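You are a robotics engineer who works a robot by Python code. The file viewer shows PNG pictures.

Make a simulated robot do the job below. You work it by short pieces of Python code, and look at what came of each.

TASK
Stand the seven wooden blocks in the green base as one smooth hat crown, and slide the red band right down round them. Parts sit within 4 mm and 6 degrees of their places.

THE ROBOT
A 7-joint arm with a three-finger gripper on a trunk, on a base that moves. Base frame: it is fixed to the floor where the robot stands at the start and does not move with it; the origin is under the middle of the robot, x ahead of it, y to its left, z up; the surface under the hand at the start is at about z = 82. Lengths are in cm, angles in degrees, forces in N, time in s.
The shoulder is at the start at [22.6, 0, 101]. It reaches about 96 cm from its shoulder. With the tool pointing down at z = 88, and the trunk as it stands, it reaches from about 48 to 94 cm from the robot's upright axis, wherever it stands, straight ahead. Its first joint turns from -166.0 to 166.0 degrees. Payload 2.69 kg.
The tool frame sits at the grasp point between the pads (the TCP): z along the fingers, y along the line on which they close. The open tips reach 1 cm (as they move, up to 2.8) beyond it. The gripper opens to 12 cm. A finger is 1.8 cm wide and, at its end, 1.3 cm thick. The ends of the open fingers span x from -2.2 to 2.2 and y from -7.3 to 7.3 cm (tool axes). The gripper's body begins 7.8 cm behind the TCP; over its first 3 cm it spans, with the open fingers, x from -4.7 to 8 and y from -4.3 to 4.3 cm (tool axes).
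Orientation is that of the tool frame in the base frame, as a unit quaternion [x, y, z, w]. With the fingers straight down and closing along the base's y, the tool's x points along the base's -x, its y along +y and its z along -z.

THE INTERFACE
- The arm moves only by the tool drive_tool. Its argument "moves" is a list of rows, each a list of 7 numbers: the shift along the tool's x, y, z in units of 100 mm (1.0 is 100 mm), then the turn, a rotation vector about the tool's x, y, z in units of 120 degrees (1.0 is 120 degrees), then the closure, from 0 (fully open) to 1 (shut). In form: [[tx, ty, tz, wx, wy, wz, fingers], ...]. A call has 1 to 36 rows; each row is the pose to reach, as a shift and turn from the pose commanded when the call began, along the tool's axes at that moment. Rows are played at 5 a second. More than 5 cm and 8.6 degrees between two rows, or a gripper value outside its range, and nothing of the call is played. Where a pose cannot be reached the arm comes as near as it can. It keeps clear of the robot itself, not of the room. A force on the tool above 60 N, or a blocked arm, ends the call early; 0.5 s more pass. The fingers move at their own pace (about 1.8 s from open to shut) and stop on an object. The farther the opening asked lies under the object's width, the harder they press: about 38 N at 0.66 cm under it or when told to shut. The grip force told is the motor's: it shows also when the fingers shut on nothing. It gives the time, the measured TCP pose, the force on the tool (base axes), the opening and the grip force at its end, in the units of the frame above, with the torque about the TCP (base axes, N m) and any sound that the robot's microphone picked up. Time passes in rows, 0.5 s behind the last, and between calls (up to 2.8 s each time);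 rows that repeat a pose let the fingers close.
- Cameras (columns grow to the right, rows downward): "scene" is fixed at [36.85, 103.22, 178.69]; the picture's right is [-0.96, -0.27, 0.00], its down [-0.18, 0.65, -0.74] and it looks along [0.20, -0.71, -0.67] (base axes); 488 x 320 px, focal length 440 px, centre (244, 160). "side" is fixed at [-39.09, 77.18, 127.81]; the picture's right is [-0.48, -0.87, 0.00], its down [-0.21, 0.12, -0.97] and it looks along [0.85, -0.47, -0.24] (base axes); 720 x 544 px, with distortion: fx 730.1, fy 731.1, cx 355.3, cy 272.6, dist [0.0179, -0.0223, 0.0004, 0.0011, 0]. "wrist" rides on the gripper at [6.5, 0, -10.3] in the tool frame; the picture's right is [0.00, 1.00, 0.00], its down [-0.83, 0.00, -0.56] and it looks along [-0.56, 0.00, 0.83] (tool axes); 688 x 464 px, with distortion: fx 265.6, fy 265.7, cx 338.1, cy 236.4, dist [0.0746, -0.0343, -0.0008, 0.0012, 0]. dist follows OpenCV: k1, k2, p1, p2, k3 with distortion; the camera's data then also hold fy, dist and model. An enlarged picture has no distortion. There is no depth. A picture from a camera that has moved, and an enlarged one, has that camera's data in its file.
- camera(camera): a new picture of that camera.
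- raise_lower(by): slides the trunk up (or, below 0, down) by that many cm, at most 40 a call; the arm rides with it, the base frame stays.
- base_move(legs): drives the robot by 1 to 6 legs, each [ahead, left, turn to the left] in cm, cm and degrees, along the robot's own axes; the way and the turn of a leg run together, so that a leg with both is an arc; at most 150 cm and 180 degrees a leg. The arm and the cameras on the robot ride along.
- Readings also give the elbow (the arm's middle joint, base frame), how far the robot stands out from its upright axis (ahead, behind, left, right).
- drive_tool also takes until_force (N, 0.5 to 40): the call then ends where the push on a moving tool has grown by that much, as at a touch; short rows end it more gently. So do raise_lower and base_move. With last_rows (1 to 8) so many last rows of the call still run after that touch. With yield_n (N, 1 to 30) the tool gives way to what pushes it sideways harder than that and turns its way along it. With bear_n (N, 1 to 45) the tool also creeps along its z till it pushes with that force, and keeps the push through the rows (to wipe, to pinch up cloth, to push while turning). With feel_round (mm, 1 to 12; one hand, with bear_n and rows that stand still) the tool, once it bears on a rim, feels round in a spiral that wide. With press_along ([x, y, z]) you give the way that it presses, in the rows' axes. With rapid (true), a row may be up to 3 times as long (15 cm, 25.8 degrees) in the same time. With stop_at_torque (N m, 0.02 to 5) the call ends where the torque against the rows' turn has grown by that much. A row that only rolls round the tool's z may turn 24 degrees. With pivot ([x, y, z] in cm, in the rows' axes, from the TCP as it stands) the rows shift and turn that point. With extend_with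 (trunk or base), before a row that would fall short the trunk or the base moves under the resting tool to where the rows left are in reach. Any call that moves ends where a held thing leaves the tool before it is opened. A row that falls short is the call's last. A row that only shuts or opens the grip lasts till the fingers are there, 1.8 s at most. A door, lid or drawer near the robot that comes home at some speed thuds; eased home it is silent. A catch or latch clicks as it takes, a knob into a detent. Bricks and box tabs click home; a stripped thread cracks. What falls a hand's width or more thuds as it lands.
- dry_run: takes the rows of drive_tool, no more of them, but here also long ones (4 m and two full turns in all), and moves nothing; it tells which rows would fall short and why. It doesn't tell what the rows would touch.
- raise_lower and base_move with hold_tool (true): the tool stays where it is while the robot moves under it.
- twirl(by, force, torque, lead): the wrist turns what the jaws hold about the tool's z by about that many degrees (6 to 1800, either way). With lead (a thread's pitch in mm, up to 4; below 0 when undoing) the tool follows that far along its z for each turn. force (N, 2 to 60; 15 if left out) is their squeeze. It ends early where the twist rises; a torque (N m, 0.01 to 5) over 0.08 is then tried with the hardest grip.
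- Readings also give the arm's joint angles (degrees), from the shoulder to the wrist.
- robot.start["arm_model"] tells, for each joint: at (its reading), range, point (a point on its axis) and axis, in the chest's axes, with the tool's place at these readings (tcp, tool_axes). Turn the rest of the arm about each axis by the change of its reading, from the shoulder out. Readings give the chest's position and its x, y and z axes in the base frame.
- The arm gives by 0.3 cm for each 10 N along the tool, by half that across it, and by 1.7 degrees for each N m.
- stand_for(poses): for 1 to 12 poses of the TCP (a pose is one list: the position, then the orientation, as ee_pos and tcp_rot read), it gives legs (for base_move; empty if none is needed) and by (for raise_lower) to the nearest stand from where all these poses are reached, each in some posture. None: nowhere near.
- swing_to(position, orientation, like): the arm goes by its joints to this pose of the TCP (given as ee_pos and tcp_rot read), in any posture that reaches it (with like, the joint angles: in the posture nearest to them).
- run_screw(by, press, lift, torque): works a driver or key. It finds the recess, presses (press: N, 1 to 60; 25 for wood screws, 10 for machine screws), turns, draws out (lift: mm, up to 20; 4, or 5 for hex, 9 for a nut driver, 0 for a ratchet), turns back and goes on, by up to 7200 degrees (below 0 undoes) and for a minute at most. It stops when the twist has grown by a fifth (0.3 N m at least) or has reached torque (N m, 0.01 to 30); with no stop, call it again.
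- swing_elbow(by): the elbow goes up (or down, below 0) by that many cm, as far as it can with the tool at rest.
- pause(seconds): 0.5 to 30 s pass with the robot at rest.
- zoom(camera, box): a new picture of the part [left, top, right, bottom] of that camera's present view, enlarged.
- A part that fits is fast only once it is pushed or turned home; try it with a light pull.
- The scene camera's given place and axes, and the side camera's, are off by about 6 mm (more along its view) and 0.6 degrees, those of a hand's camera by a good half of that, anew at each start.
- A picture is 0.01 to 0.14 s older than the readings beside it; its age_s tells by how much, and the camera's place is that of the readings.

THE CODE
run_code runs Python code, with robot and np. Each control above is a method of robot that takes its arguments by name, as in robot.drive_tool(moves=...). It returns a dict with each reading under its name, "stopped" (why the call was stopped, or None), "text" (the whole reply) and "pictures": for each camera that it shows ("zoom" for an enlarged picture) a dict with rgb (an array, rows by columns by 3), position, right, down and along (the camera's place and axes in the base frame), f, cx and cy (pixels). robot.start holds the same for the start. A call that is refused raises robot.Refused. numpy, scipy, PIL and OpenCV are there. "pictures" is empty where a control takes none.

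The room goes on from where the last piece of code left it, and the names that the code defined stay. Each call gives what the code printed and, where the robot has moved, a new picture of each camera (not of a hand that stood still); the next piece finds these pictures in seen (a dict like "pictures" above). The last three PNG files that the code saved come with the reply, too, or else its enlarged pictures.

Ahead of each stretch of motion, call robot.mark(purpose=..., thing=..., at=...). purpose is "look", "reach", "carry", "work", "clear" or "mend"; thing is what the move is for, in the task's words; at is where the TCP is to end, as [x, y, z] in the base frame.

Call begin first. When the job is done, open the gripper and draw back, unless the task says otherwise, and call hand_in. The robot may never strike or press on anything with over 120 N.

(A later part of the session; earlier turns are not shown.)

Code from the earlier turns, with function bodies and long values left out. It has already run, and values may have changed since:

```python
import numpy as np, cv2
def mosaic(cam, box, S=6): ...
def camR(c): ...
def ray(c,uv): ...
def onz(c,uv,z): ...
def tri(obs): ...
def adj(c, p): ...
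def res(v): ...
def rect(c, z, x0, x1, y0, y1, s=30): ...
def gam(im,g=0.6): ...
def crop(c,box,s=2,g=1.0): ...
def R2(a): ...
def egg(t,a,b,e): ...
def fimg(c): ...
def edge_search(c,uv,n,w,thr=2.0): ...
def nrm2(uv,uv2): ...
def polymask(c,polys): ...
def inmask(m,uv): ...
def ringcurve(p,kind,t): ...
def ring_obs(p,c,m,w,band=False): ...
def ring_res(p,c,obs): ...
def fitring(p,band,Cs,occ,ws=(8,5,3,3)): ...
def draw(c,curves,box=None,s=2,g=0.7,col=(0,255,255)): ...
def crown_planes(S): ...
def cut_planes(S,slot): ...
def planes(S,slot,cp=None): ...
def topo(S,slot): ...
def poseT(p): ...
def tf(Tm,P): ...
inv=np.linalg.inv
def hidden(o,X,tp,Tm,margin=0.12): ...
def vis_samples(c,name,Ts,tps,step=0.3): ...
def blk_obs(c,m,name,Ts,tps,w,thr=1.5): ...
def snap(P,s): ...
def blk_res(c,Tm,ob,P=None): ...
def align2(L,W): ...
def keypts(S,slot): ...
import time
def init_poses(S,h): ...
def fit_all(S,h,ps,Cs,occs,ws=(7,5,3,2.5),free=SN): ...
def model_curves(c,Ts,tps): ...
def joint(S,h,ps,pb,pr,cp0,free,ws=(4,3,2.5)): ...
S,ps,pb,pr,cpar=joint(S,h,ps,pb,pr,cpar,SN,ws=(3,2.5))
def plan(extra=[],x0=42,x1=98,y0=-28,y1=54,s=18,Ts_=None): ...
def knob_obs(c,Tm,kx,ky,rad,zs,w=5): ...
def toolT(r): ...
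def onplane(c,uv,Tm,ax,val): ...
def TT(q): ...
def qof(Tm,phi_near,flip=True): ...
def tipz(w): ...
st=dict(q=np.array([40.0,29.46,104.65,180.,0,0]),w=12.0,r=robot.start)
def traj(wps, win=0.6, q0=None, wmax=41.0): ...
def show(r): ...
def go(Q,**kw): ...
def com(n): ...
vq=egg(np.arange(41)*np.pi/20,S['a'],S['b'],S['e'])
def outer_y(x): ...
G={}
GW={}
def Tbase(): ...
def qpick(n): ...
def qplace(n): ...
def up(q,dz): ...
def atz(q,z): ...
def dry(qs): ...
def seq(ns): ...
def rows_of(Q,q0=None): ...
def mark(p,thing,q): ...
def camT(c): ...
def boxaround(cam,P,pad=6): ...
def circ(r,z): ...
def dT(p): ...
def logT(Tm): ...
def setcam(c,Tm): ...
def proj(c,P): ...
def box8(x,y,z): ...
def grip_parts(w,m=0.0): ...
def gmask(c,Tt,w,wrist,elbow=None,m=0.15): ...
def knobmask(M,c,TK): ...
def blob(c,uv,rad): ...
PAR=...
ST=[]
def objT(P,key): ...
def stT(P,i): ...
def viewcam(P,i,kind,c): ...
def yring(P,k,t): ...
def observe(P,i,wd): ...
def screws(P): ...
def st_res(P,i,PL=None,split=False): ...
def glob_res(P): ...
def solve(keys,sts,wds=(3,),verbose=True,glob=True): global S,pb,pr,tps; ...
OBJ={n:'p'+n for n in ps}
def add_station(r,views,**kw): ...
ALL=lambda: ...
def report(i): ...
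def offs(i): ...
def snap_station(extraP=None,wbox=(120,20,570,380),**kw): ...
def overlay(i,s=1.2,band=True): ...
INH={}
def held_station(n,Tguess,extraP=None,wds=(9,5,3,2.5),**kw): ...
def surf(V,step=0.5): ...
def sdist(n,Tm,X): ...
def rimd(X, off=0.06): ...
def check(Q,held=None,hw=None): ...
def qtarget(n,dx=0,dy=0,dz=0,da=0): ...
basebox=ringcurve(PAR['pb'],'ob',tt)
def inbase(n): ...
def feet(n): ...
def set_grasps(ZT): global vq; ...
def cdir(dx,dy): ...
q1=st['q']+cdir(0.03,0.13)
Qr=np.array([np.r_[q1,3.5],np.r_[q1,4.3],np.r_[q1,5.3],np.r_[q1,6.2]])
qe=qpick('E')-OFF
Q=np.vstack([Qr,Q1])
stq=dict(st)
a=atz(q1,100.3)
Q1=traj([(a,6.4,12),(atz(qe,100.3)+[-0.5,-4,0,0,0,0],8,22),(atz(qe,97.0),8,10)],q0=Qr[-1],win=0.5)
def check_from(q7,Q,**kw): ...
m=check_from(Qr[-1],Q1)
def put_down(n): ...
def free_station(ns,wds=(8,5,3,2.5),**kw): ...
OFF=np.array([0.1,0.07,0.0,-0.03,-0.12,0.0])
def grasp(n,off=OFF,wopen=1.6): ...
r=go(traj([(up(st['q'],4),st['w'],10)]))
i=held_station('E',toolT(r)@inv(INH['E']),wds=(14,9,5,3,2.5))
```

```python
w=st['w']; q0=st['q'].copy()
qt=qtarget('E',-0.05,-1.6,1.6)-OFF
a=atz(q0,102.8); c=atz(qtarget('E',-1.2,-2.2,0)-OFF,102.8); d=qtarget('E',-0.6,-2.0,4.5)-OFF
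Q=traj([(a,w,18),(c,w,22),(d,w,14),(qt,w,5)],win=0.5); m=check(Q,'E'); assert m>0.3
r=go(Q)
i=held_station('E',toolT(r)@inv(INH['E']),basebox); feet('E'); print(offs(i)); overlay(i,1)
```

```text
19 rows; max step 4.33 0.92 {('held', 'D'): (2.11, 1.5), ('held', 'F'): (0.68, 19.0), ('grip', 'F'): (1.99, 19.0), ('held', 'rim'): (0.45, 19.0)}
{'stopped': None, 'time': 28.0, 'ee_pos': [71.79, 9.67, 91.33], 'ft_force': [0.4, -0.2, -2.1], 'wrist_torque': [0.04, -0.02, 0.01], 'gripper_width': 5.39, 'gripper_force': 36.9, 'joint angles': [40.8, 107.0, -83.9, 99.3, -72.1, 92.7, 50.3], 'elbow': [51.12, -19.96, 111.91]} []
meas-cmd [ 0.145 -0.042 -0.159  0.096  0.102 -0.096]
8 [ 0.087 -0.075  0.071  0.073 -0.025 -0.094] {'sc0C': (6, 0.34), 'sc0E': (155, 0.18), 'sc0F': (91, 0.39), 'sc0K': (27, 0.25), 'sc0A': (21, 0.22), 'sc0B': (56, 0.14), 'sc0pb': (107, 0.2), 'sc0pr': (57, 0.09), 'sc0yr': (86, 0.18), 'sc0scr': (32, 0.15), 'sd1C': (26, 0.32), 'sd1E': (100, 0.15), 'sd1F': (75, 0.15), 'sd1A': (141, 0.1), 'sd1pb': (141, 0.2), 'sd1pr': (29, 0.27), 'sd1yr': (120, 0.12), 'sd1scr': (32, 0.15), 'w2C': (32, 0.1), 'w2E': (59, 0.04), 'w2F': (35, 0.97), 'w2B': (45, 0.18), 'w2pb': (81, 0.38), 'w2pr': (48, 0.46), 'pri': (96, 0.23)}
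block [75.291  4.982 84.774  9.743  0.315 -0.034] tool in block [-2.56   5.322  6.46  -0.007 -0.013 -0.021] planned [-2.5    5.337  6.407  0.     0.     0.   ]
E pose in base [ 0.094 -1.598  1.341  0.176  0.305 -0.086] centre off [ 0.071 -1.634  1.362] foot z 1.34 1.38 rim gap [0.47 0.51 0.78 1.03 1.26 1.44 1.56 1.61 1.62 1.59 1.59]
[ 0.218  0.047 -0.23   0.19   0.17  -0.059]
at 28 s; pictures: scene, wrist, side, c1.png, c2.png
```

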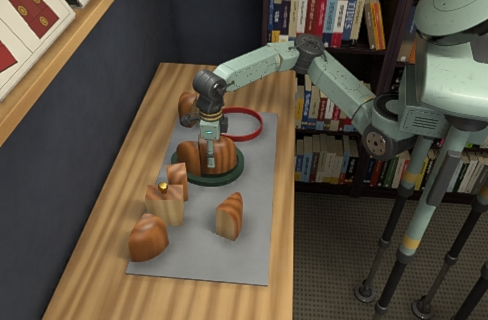

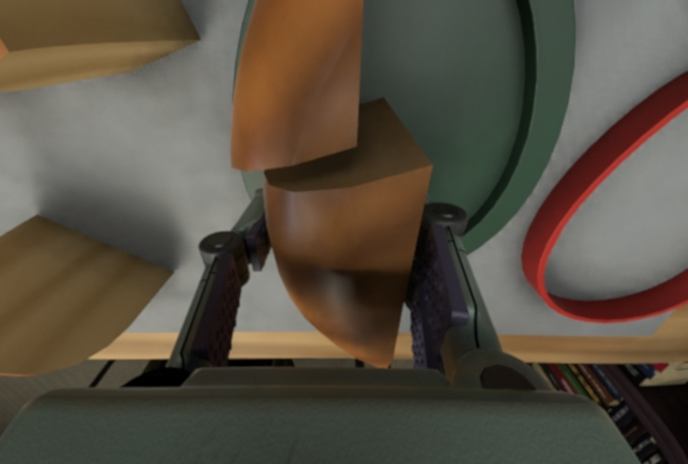

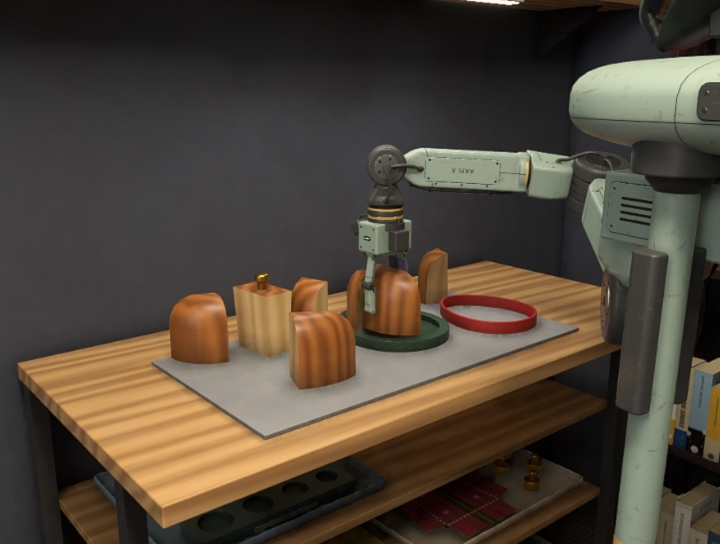

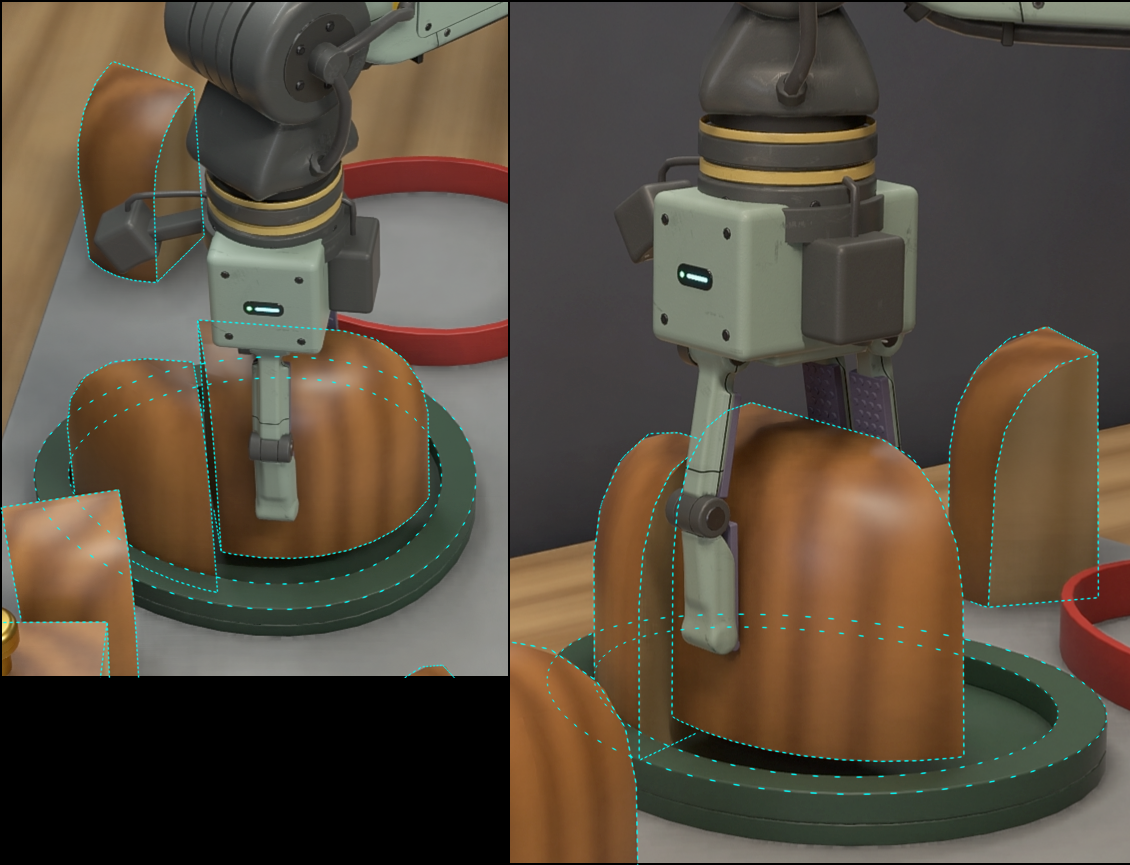

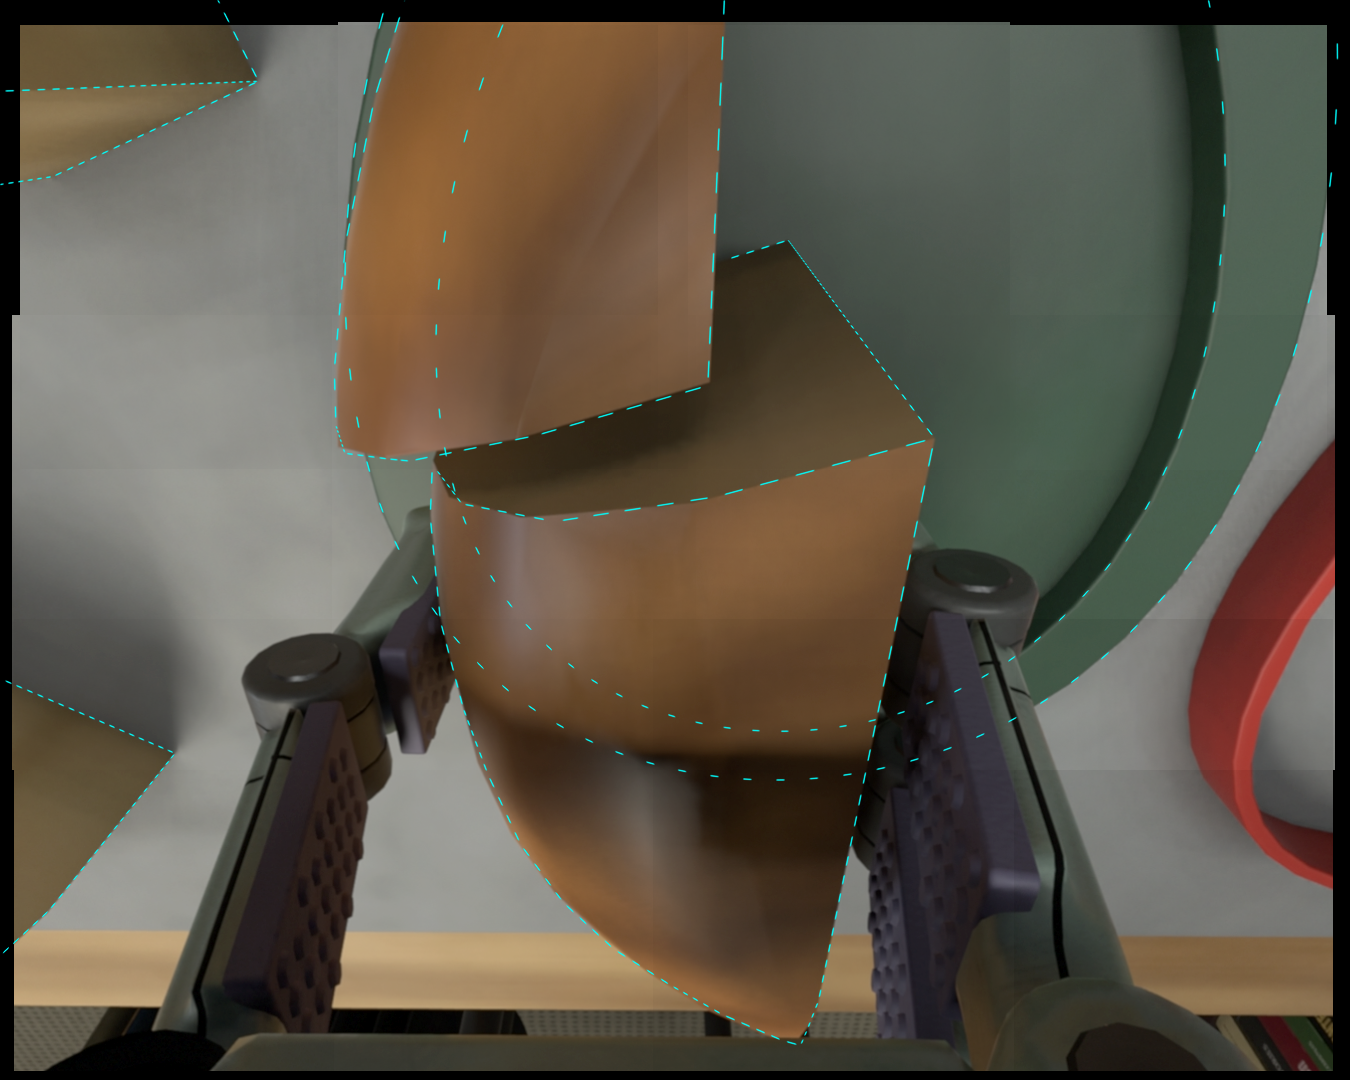

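```python
def gsolve(sts,wds=(3,2.5)):
    keys=['sc','sd','X','shape','zf','pb','pr','scr','yr','pad']+['t%d'%i for i in sts]+sorted({k for i in sts for k in ST[i]['obj'].values()})
    t0=time.time(); solve(keys,sts,wds,verbose=False); print('t',time.time()-t0)
    for k in keys[:7]: print(k,PAR[k])
gsolve([0,1,3,5,8]); report(8)
INH['E']=inv(objT(PAR,OBJ['E']))@stT(PAR,8); feet('F'); feet('E'); o=offs(8); print(o)
o2=(o+OFF)/2; o2[2]=o[2]
Q=traj([(qtarget('E',0.03,-1.2,0.4)-o2,w,3),(qtarget('E',0.04,-0.06,0.15)-o2,w,1.6)],win=0.4); check(Q,'E')
r=go(Q)
def settle_station(n,others=''):
    for m in others: put_down(m)
    i=len(ST); OBJ[n]='h%d'%i; PAR[OBJ[n]]=qof(toolT(st['r'])@inv(INH[n]),0,flip=False); snap_station(np.vstack([basebox,basebox+[0,0,12]]))
    solve(['t%d'%i,OBJ[n]],[i],(9,5),glob=False,verbose=False); solve(['t%d'%i,OBJ[n]]+[OBJ[m] for m in others],[i],(4,2.5),glob=False)
    INH[n]=inv(objT(PAR,OBJ[n]))@stT(PAR,i); print('in hand',qof(INH[n],G[n][3]),'offs',offs(i))
    for m in n+others: feet(m)
    return i
i=settle_station('E','F'); overlay(i,1)
```

```text
t 26.97999405860901
sc [-0.324  0.091  0.303 -0.045  0.5   -0.424]
sd [-0.109 -0.157  1.079 -0.234  0.017  0.064]
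X [ 0.329 -0.015 -0.227  0.207  0.109 -0.464]
shape [  9.852   7.953   0.153  11.018   5.947   1.001   0.39    2.425   0.035   4.027   4.435   0.05    2.278 -16.648  -1.614  13.984   0.045]
zf [82.651]
pb [74.903  6.511  9.483  9.881  7.977  0.152 11.692  9.799  0.124 82.667 83.458 84.601]
pr [ 72.756 -14.816  10.405   9.928   8.016   0.146  10.338   8.421   0.142  82.659  82.662  85.031]
8 [ 0.055 -0.042  0.053  0.086 -0.055 -0.032] {'sc0C': (6, 0.42), 'sc0E': (159, 0.14), 'sc0F': (91, 0.16), 'sc0K': (27, 0.17), 'sc0A': (22, 0.24), 'sc0B': (56, 0.15), 'sc0pb': (108, 0.19), 'sc0pr': (57, 0.1), 'sc0yr': (90, 0.21), 'sc0scr': (32, 0.09), 'sd1C': (27, 0.32), 'sd1E': (100, 0.16), 'sd1F': (75, 0.2), 'sd1A': (141, 0.1), 'sd1pb': (141, 0.2), 'sd1pr': (30, 0.23), 'sd1yr': (121, 0.09), 'sd1scr': (32, 0.07), 'w2C': (31, 0.05), 'w2E': (60, 0.05), 'w2F': (42, 0.18), 'w2B': (45, 0.1), 'w2pb': (79, 0.25), 'w2pr': (48, 0.25), 'pri': (96, 0.16)}
F pose in base [ 0.01  -0.015  0.     0.312  0.     0.   ] centre off [-0.016  0.008  0.   ] foot z 0.0 0.0 rim gap [0.08 0.06 0.05 0.05 0.04 0.04 0.03 0.03 0.06]
E pose in base [ 0.081 -1.583  1.342  0.177  0.322 -0.075] centre off [ 0.059 -1.621  1.365] foot z 1.34 1.39 rim gap [0.47 0.51 0.78 1.03 1.26 1.44 1.56 1.62 1.63 1.6  1.61]
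[ 0.192  0.009 -0.212  0.128  0.178 -0.027]
8 rows; max step 0.44 0.04 {('grip', 'F'): (1.65, 5.0), ('held', 'F'): (0.18, 8.0), ('held', 'rim'): (0.0, 8.0)}
{'stopped': None, 'time': 29.8, 'ee_pos': [71.52, 11.27, 90.24], 'ft_force': [0.9, 0.5, -2.9], 'wrist_torque': [0.01, 0.0, -0.01], 'gripper_width': 5.39, 'gripper_force': 36.4, 'joint angles': [38.8, 106.8, -85.2, 99.8, -72.9, 91.8, 52.7], 'elbow': [51.83, -18.8, 111.52]} []
meas-cmd [ 0.102  0.046 -0.032 -0.272 -0.06  -0.132]
9 [ 0.069  0.036 -0.044 -0.011  0.017  0.004] {'sc0C': (33, 0.4), 'sc0E': (59, 0.26), 'sc0F': (47, 0.22), 'sc0K': (43, 0.14), 'sc0A': (29, 0.18), 'sc0B': (80, 0.15), 'sc0pb': (117, 0.18), 'sc0pr': (49, 0.1), 'sc0yr': (90, 0.27), 'sc0scr': (32, 0.07), 'sd1C': (35, 0.34), 'sd1E': (37, 0.12), 'sd1F': (38, 0.28), 'sd1A': (166, 0.15), 'sd1B': (23, 0.1), 'sd1pb': (130, 0.2), 'sd1pr': (37, 0.15), 'sd1yr': (120, 0.07), 'sd1scr': (32, 0.14), 'w2C': (14, 0.18), 'w2E': (23, 0.71), 'w2F': (23, 0.37), 'w2B': (53, 0.1), 'w2pb': (80, 0.24), 'w2pr': (18, 0.26), 'pri': (96, 0.09)}
in hand [-2.544  5.29   6.426  0.005  0.017 -0.106] offs [ 0.177  0.021  0.012 -0.276 -0.068 -0.15 ]
E pose in base [ 0.032 -0.107  0.415 -0.317 -0.151 -0.015] centre off [ 0.058 -0.077  0.401] foot z 0.39 0.41 rim gap [0.13 0.11 0.12 0.13 0.14 0.14 0.14 0.14 0.14 0.14 0.16]
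F pose in base [ 0.016 -0.004  0.     0.109  0.     0.   ] centre off [ 0.007  0.004 -0.   ] foot z 0.0 0.0 rim gap [0.07 0.04 0.04 0.04 0.04 0.03 0.03 0.03 0.05]
at 30 s; pictures: scene, wrist, side, c1.png, c2.png
```

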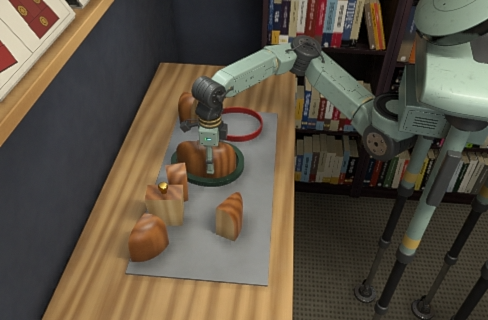

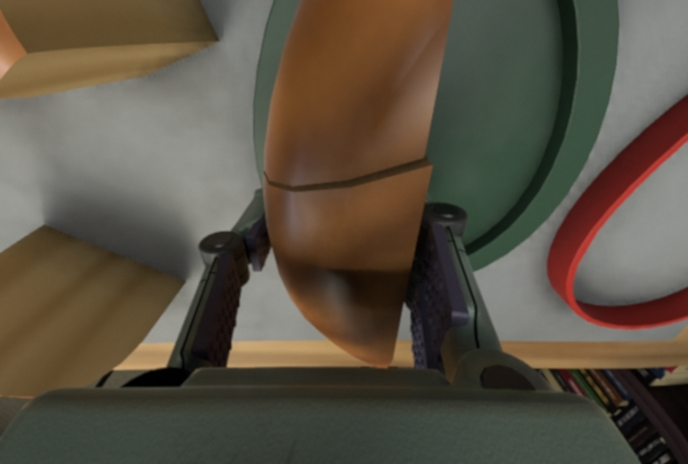

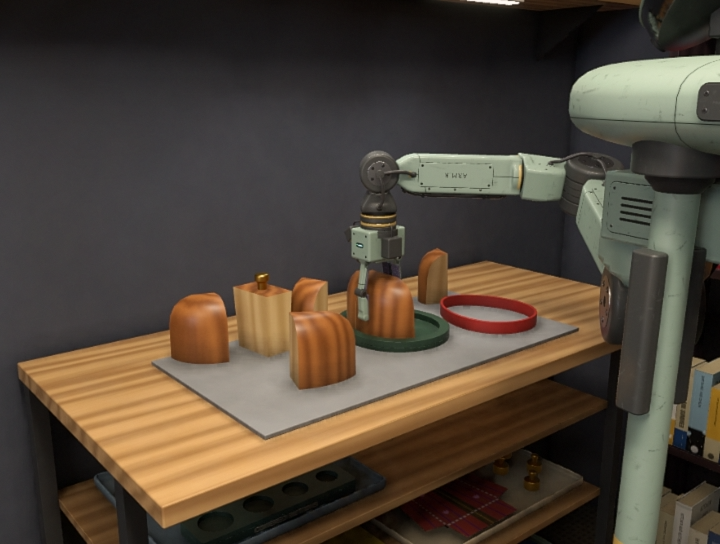

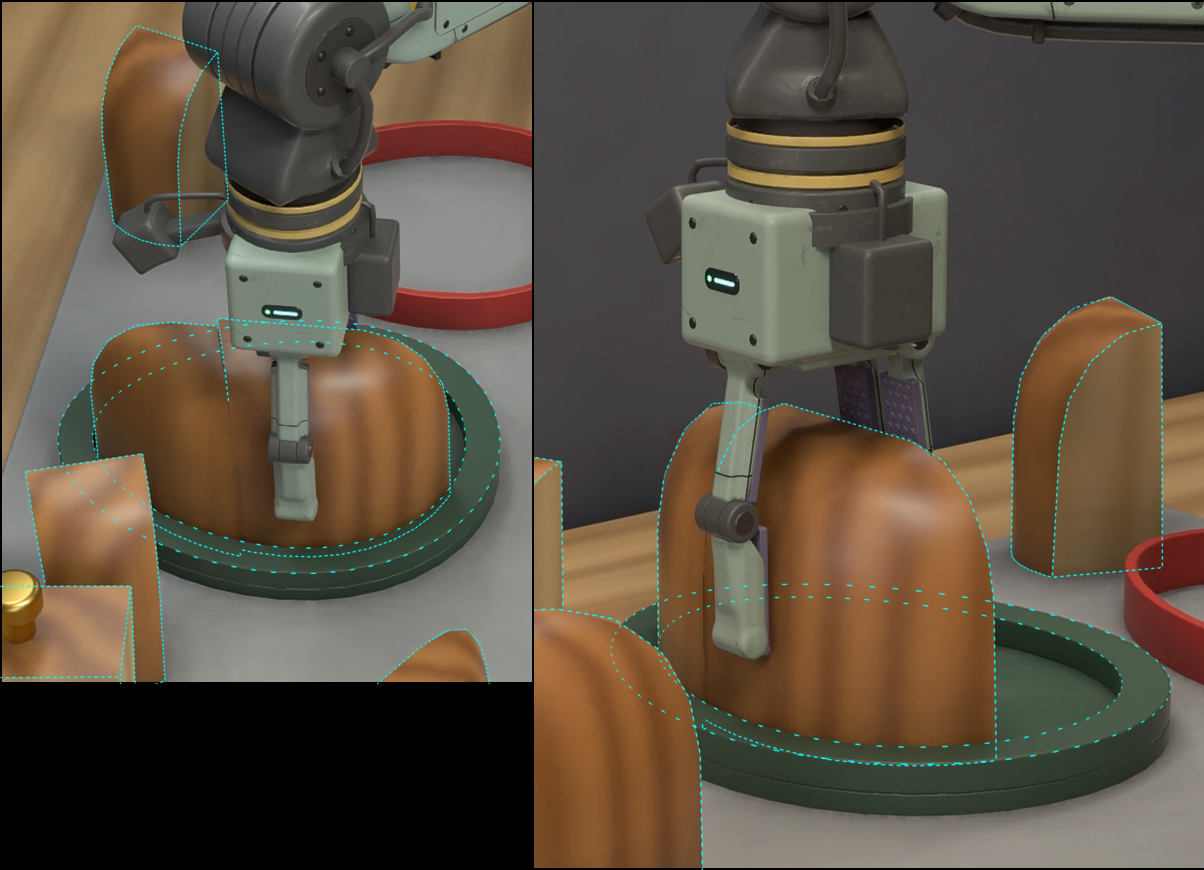

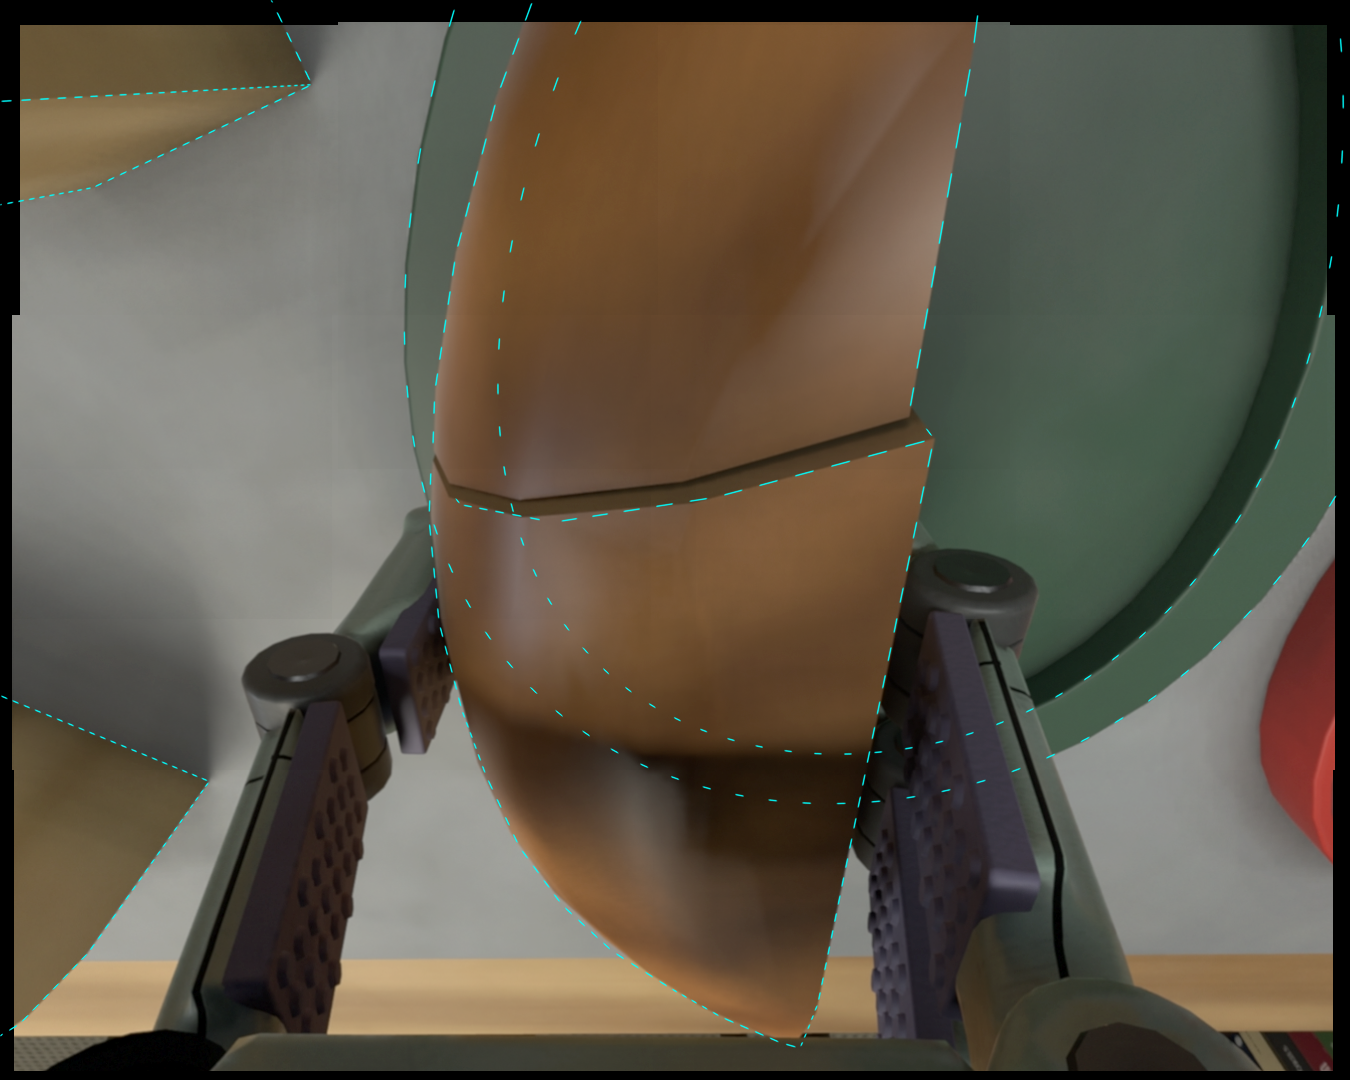

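```python
def set_and_release(n,dx,dy,dz,wopen=1.6,da=0):
    q1=st['q']+cdir(dx,dy); q1[2]+=dz; q1[3]+=da; w=st['w']; qm=(st['q']+q1)/2
    Q=np.array([np.r_[qm,w],np.r_[q1,w],np.r_[q1,w],np.r_[q1,GW[n]-0.2],np.r_[q1,GW[n]+0.7],np.r_[q1,GW[n]+wopen]])
    return go(Q)
def plan_reach(n,zup=100.0,wmid=None,off=OFF,wopen=1.7):
    qg=qpick(n); qc=qg-off; w=GW[n]; a=atz(st['q'],zup); a[4:]=qc[4:]; wm=wmid or w+2.6
    Q=traj([(a,st['w'],13),(atz(qc,zup),wm,24),(atz(qc,94),wm,16),(qc,w+wopen,10)],win=0.5); m=check(Q)
    return np.vstack([Q]+[np.r_[qc,x] for x in (w+0.9,w+0.3,w-0.4,w-1.1,w-1.1)]),m
yi=S['w0']+S['g']+S['ty']*3.6; yo=outer_y(-0.15); GW['C']=yo-yi; G['C'][:2]=[0.7,-(yo+yi)/2]
r=set_and_release('E',-0.03,0.07,-0.42)
Q,m=plan_reach('C'); assert m>0.3
mark('reach','C',qpick('C')); r=go(Q)
put_down('E')
i=held_station('C',poseT(ps['C']),np.vstack([basebox,basebox+[0,0,12]])); solve([OBJ['E']],[i],(4,2.5),verbose=False,glob=False); feet('E')
assert abs(st['r']['gripper_width']-GW['C'])<0.4
mark('carry','C',qtarget('C'))
r=go(traj([(up(st['q'],4),st['w'],10)]))
i=held_station('C',toolT(r)@inv(INH['C']),wds=(14,9,5,3,2.5)); overlay(i,1)
```

```text
{'stopped': None, 'time': 31.5, 'ee_pos': [71.59, 11.25, 90.08], 'ft_force': [-0.4, -1.0, -0.2], 'wrist_torque': [0.03, -0.02, 0.0], 'gripper_width': 7.08, 'gripper_force': 0.0, 'joint angles': [39.0, 106.5, -85.4, 100.2, -73.1, 91.4, 52.8], 'elbow': [51.64, -19.01, 111.69]} [('mean force', [0.07, -0.17, -0.06])]
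meas-cmd [ 0.214 -0.038  0.228 -0.272 -0.06  -0.132]
18 rows; max step 3.28 8.04 {('grip', 'E'): (0.38, 0.5), ('grip', 'F'): (1.78, 0.5), ('grip', 'C'): (0.44, 18.0)}
{'stopped': None, 'time': 37.3, 'ee_pos': [60.09, 31.34, 89.17], 'ft_force': [0.3, 0.1, 1.1], 'wrist_torque': [-0.01, 0.02, 0.04], 'gripper_width': 5.33, 'gripper_force': 36.5, 'joint angles': [13.4, 104.5, -84.2, 103.4, -74.8, 92.1, 25.0], 'elbow': [57.2, -4.63, 110.58]} [('mean force', [0.21, 0.29, 0.06])]
meas-cmd [ 0.022 -0.114  0.097 -0.068 -0.091 -0.254]
10 [ 0.033  0.006  0.071  0.02  -0.03   0.064] {'sc0C': (20, 0.11), 'sc0D': (40, 0.15), 'sc0F': (43, 0.31), 'sc0K': (149, 0.14), 'sc0A': (88, 0.08), 'sc0B': (86, 0.14), 'sc0pb': (24, 0.23), 'sc0pr': (47, 0.13), 'sc0yr': (83, 0.25), 'sc0scr': (32, 0.08), 'sd1C': (57, 0.16), 'sd1E': (33, 0.22), 'sd1F': (51, 0.3), 'sd1K': (73, 0.07), 'sd1A': (166, 0.13), 'sd1B': (12, 0.23), 'sd1pb': (129, 0.17), 'sd1pr': (37, 0.22), 'sd1yr': (121, 0.07), 'sd1scr': (32, 0.07), 'w2C': (29, 0.2), 'w2K': (10, 0.08), 'w2pb': (8, 0.19), 'pri': (96, 0.08)}
block [  65.306   30.014   82.698 -113.971   -0.076   -0.337] tool in block [  0.866  -5.26    6.433 179.921  -0.138   0.032] planned [  0.7    -5.29    6.422 180.      0.      0.   ]
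E pose in base [-0.075 -0.125  0.    -0.283  0.     0.   ] centre off [-0.051 -0.11  -0.   ] foot z 0.0 0.0 rim gap [0.03 0.02 0.04 0.06 0.09 0.11 0.13 0.14 0.16 0.17 0.2 ]
{'stopped': None, 'time': 38.6, 'ee_pos': [60.05, 31.39, 93.06], 'ft_force': [0.2, 0.6, -2.1], 'wrist_torque': [0.1, 0.0, 0.02], 'gripper_width': 5.33, 'gripper_force': 35.9, 'joint angles': [13.3, 107.3, -81.0, 101.1, -71.5, 95.0, 24.0], 'elbow': [56.64, -4.6, 112.05]} []
meas-cmd [-0.018 -0.064 -0.013 -0.068  0.005 -0.192]
11 [ 0.009  0.108  0.019 -0.019 -0.002  0.078] {'sc0C': (59, 0.18), 'sc0F': (12, 0.23), 'sc0B': (30, 0.2), 'sc0pb': (11, 0.22), 'sc0yr': (85, 0.31), 'sc0scr': (32, 0.07), 'sd1C': (83, 0.1), 'sd1K': (91, 0.1), 'sd1B': (13, 0.24), 'sd1yr': (122, 0.07), 'sd1scr': (32, 0.13), 'w2C': (62, 0.1), 'w2E': (7, 0.26), 'w2F': (7, 0.79), 'w2K': (54, 0.07), 'w2B': (25, 0.16), 'w2pb': (22, 0.28), 'pri': (96, 0.06)}
block [  65.333   30.014   86.62  -113.952    0.074   -0.211] tool in block [  0.862  -5.26    6.438 179.888  -0.019   0.037] planned [  0.7    -5.29    6.422 180.      0.      0.   ]
at 39 s; pictures: scene, wrist, side, c1.png, c2.png
```

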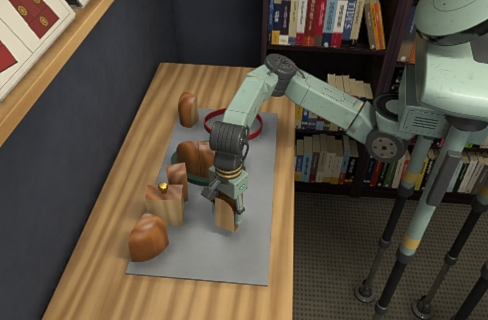

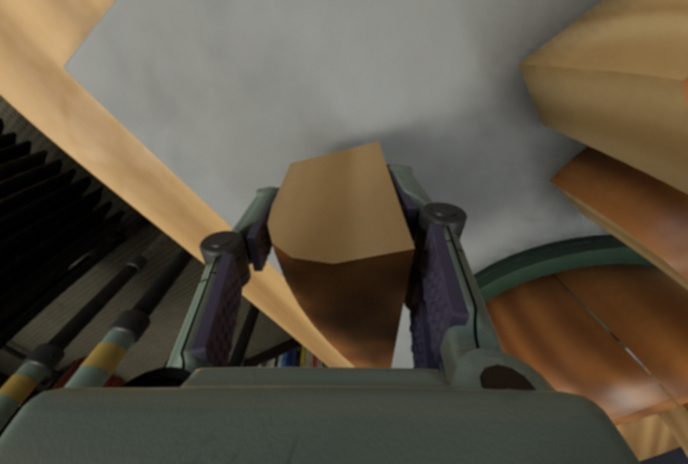

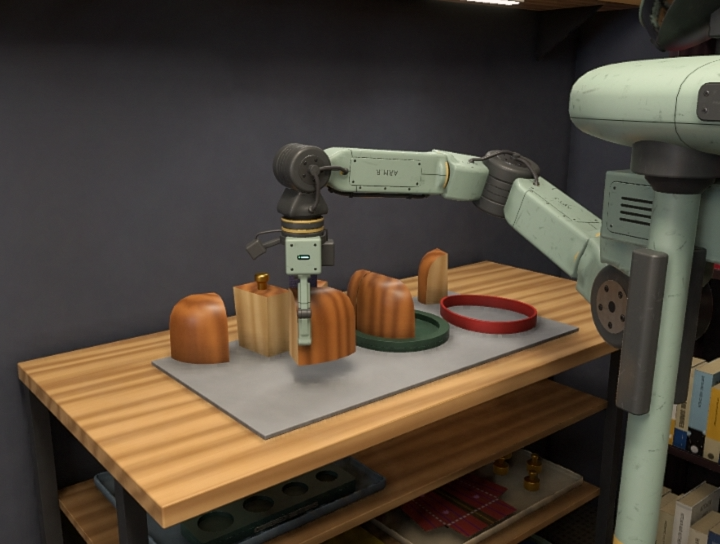

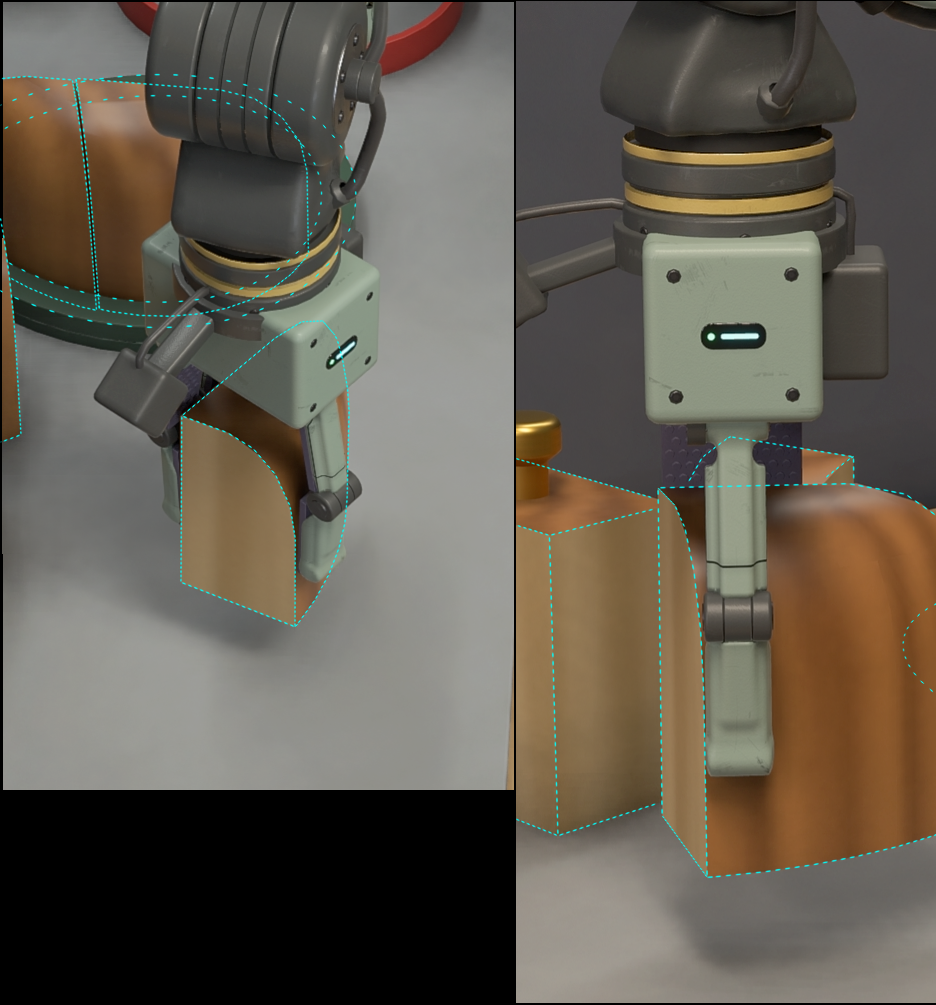

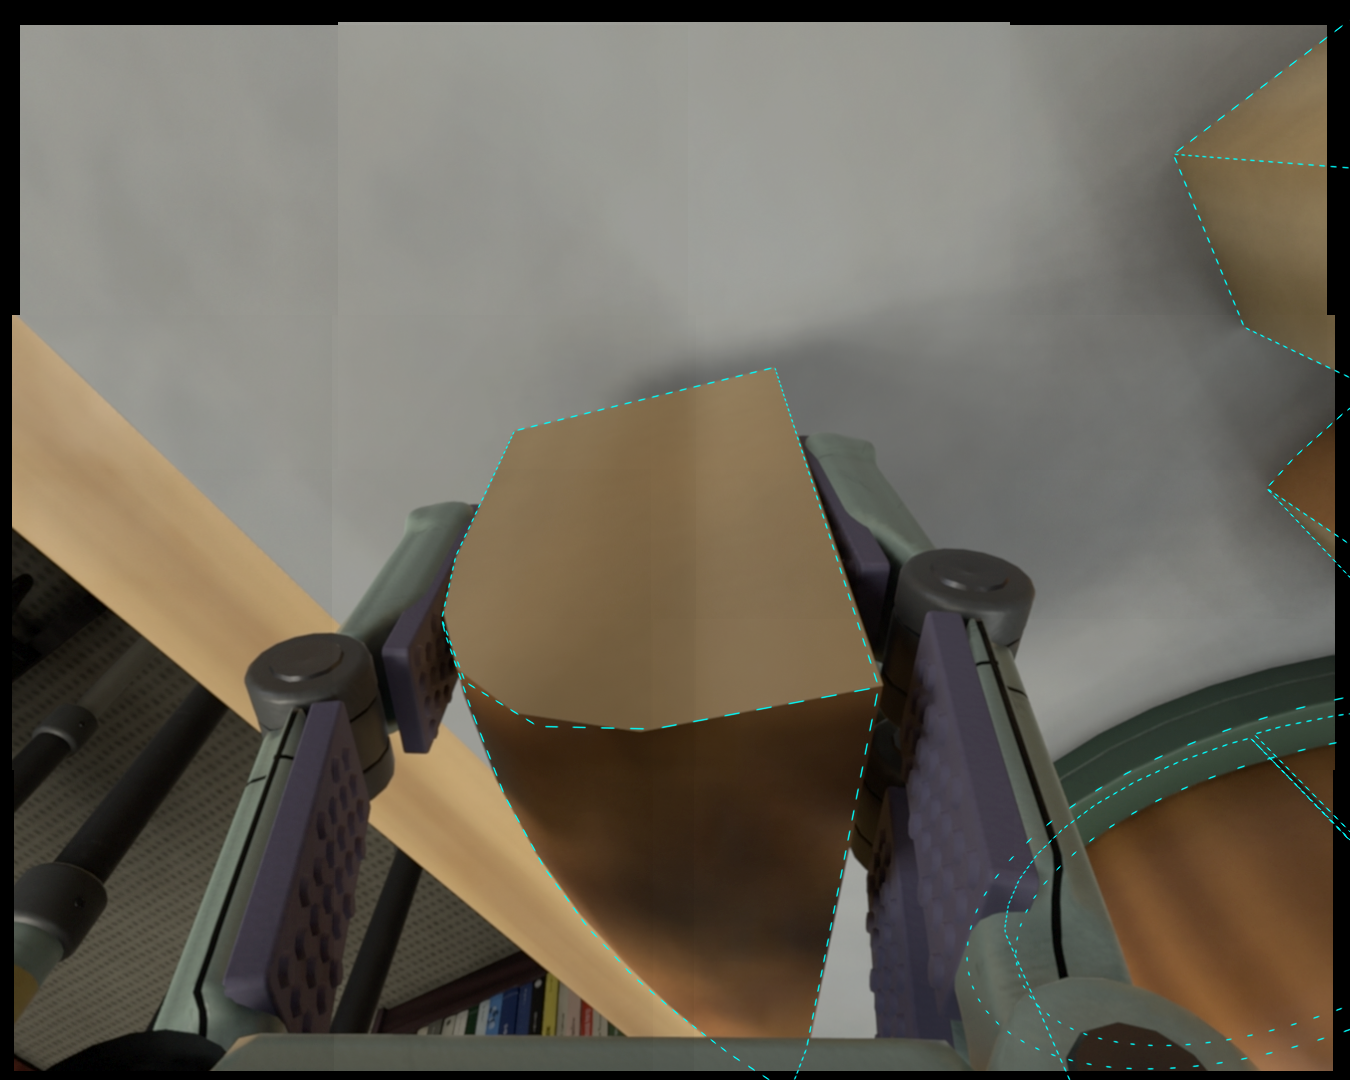

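```python
OFF=np.array([0.15,0.02,0.0,-0.05,-0.05,-0.1])
w=st['w']; q0=st['q'].copy()
qt=qtarget('C',-0.2,0.4,0.55)-OFF
a=atz(q0,103.3)+[0,0,0,8,0,0]; c=atz(qtarget('C',-0.6,0.2,0)-OFF,103.3); d=qtarget('C',-0.5,0.8,3.5)-OFF; e=qtarget('C',-0.45,0.8,0.8)-OFF
Q=traj([(a,w,18),(c,w,22),(d,w,14),(e,w,5),(qt,w,2)],win=0.5); m=check(Q,'C'); assert m>0.3
t=robot.dry_run(moves=rows_of(Q))['text']; print(t); assert t.startswith('every')
r=go(Q)
i=settle_station('C','EF'); overlay(i,1)
```

```text
27 rows; max step 3.35 8.2 {('held', 'F'): (2.38, 16.5), ('held', 'E'): (2.38, 17.0), ('grip', 'E'): (2.2, 23.0), ('grip', 'F'): (2.33, 23.0), ('held', 'rim'): (0.53, 27.0)}
every row is in reach
{'stopped': None, 'time': 44.1, 'ee_pos': [76.28, 1.77, 90.48], 'ft_force': [-0.2, -0.6, -2.3], 'wrist_torque': [-0.01, 0.05, -0.01], 'gripper_width': 5.33, 'gripper_force': 36.1, 'joint angles': [44.7, 101.2, -82.0, 91.4, -78.5, 97.9, -141.1], 'elbow': [49.95, -22.39, 108.54]} []
meas-cmd [ 0.074 -0.037  0.033 -0.018 -0.272  0.077]
12 [-0.02  -0.002  0.134  0.079  0.08   0.022] {'sc0C': (39, 0.32), 'sc0E': (48, 0.18), 'sc0F': (78, 0.15), 'sc0K': (24, 0.19), 'sc0A': (79, 0.07), 'sc0B': (67, 0.13), 'sc0pb': (127, 0.18), 'sc0pr': (73, 0.1), 'sc0yr': (90, 0.15), 'sc0scr': (32, 0.11), 'sd1C': (42, 0.23), 'sd1E': (48, 0.19), 'sd1F': (82, 0.18), 'sd1A': (78, 0.09), 'sd1pb': (151, 0.18), 'sd1pr': (42, 0.17), 'sd1yr': (124, 0.09), 'sd1scr': (32, 0.15), 'w2C': (63, 0.16), 'w2E': (38, 0.09), 'w2A': (33, 0.07), 'w2pb': (27, 0.66), 'w2pr': (48, 0.53), 'pri': (96, 0.11)}
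in hand [  0.855  -5.261   6.449 179.86    0.002  -0.05 ] offs [ 0.093 -0.036 -0.101 -0.039 -0.363  0.143]
C pose in base [-0.305  0.322  0.418  0.039 -0.29   0.378] centre off [-0.269  0.349  0.422] foot z 0.37 0.46 rim gap [0.4  0.4  0.43 0.45 0.47 0.48 0.49 0.49 0.48 0.49]
E pose in base [-0.063 -0.151  0.    -0.336  0.     0.   ] centre off [-0.035 -0.133 -0.   ] foot z 0.0 0.0 rim gap [0.05 0.04 0.06 0.09 0.11 0.13 0.16 0.17 0.18 0.2  0.22]
F pose in base [ 0.012 -0.008  0.     0.256  0.     0.   ] centre off [-0.008  0.011  0.   ] foot z 0.0 0.0 rim gap [0.07 0.05 0.05 0.04 0.04 0.03 0.03 0.03 0.05]
at 44 s; pictures: scene, wrist, side, c1.png, c2.png
```

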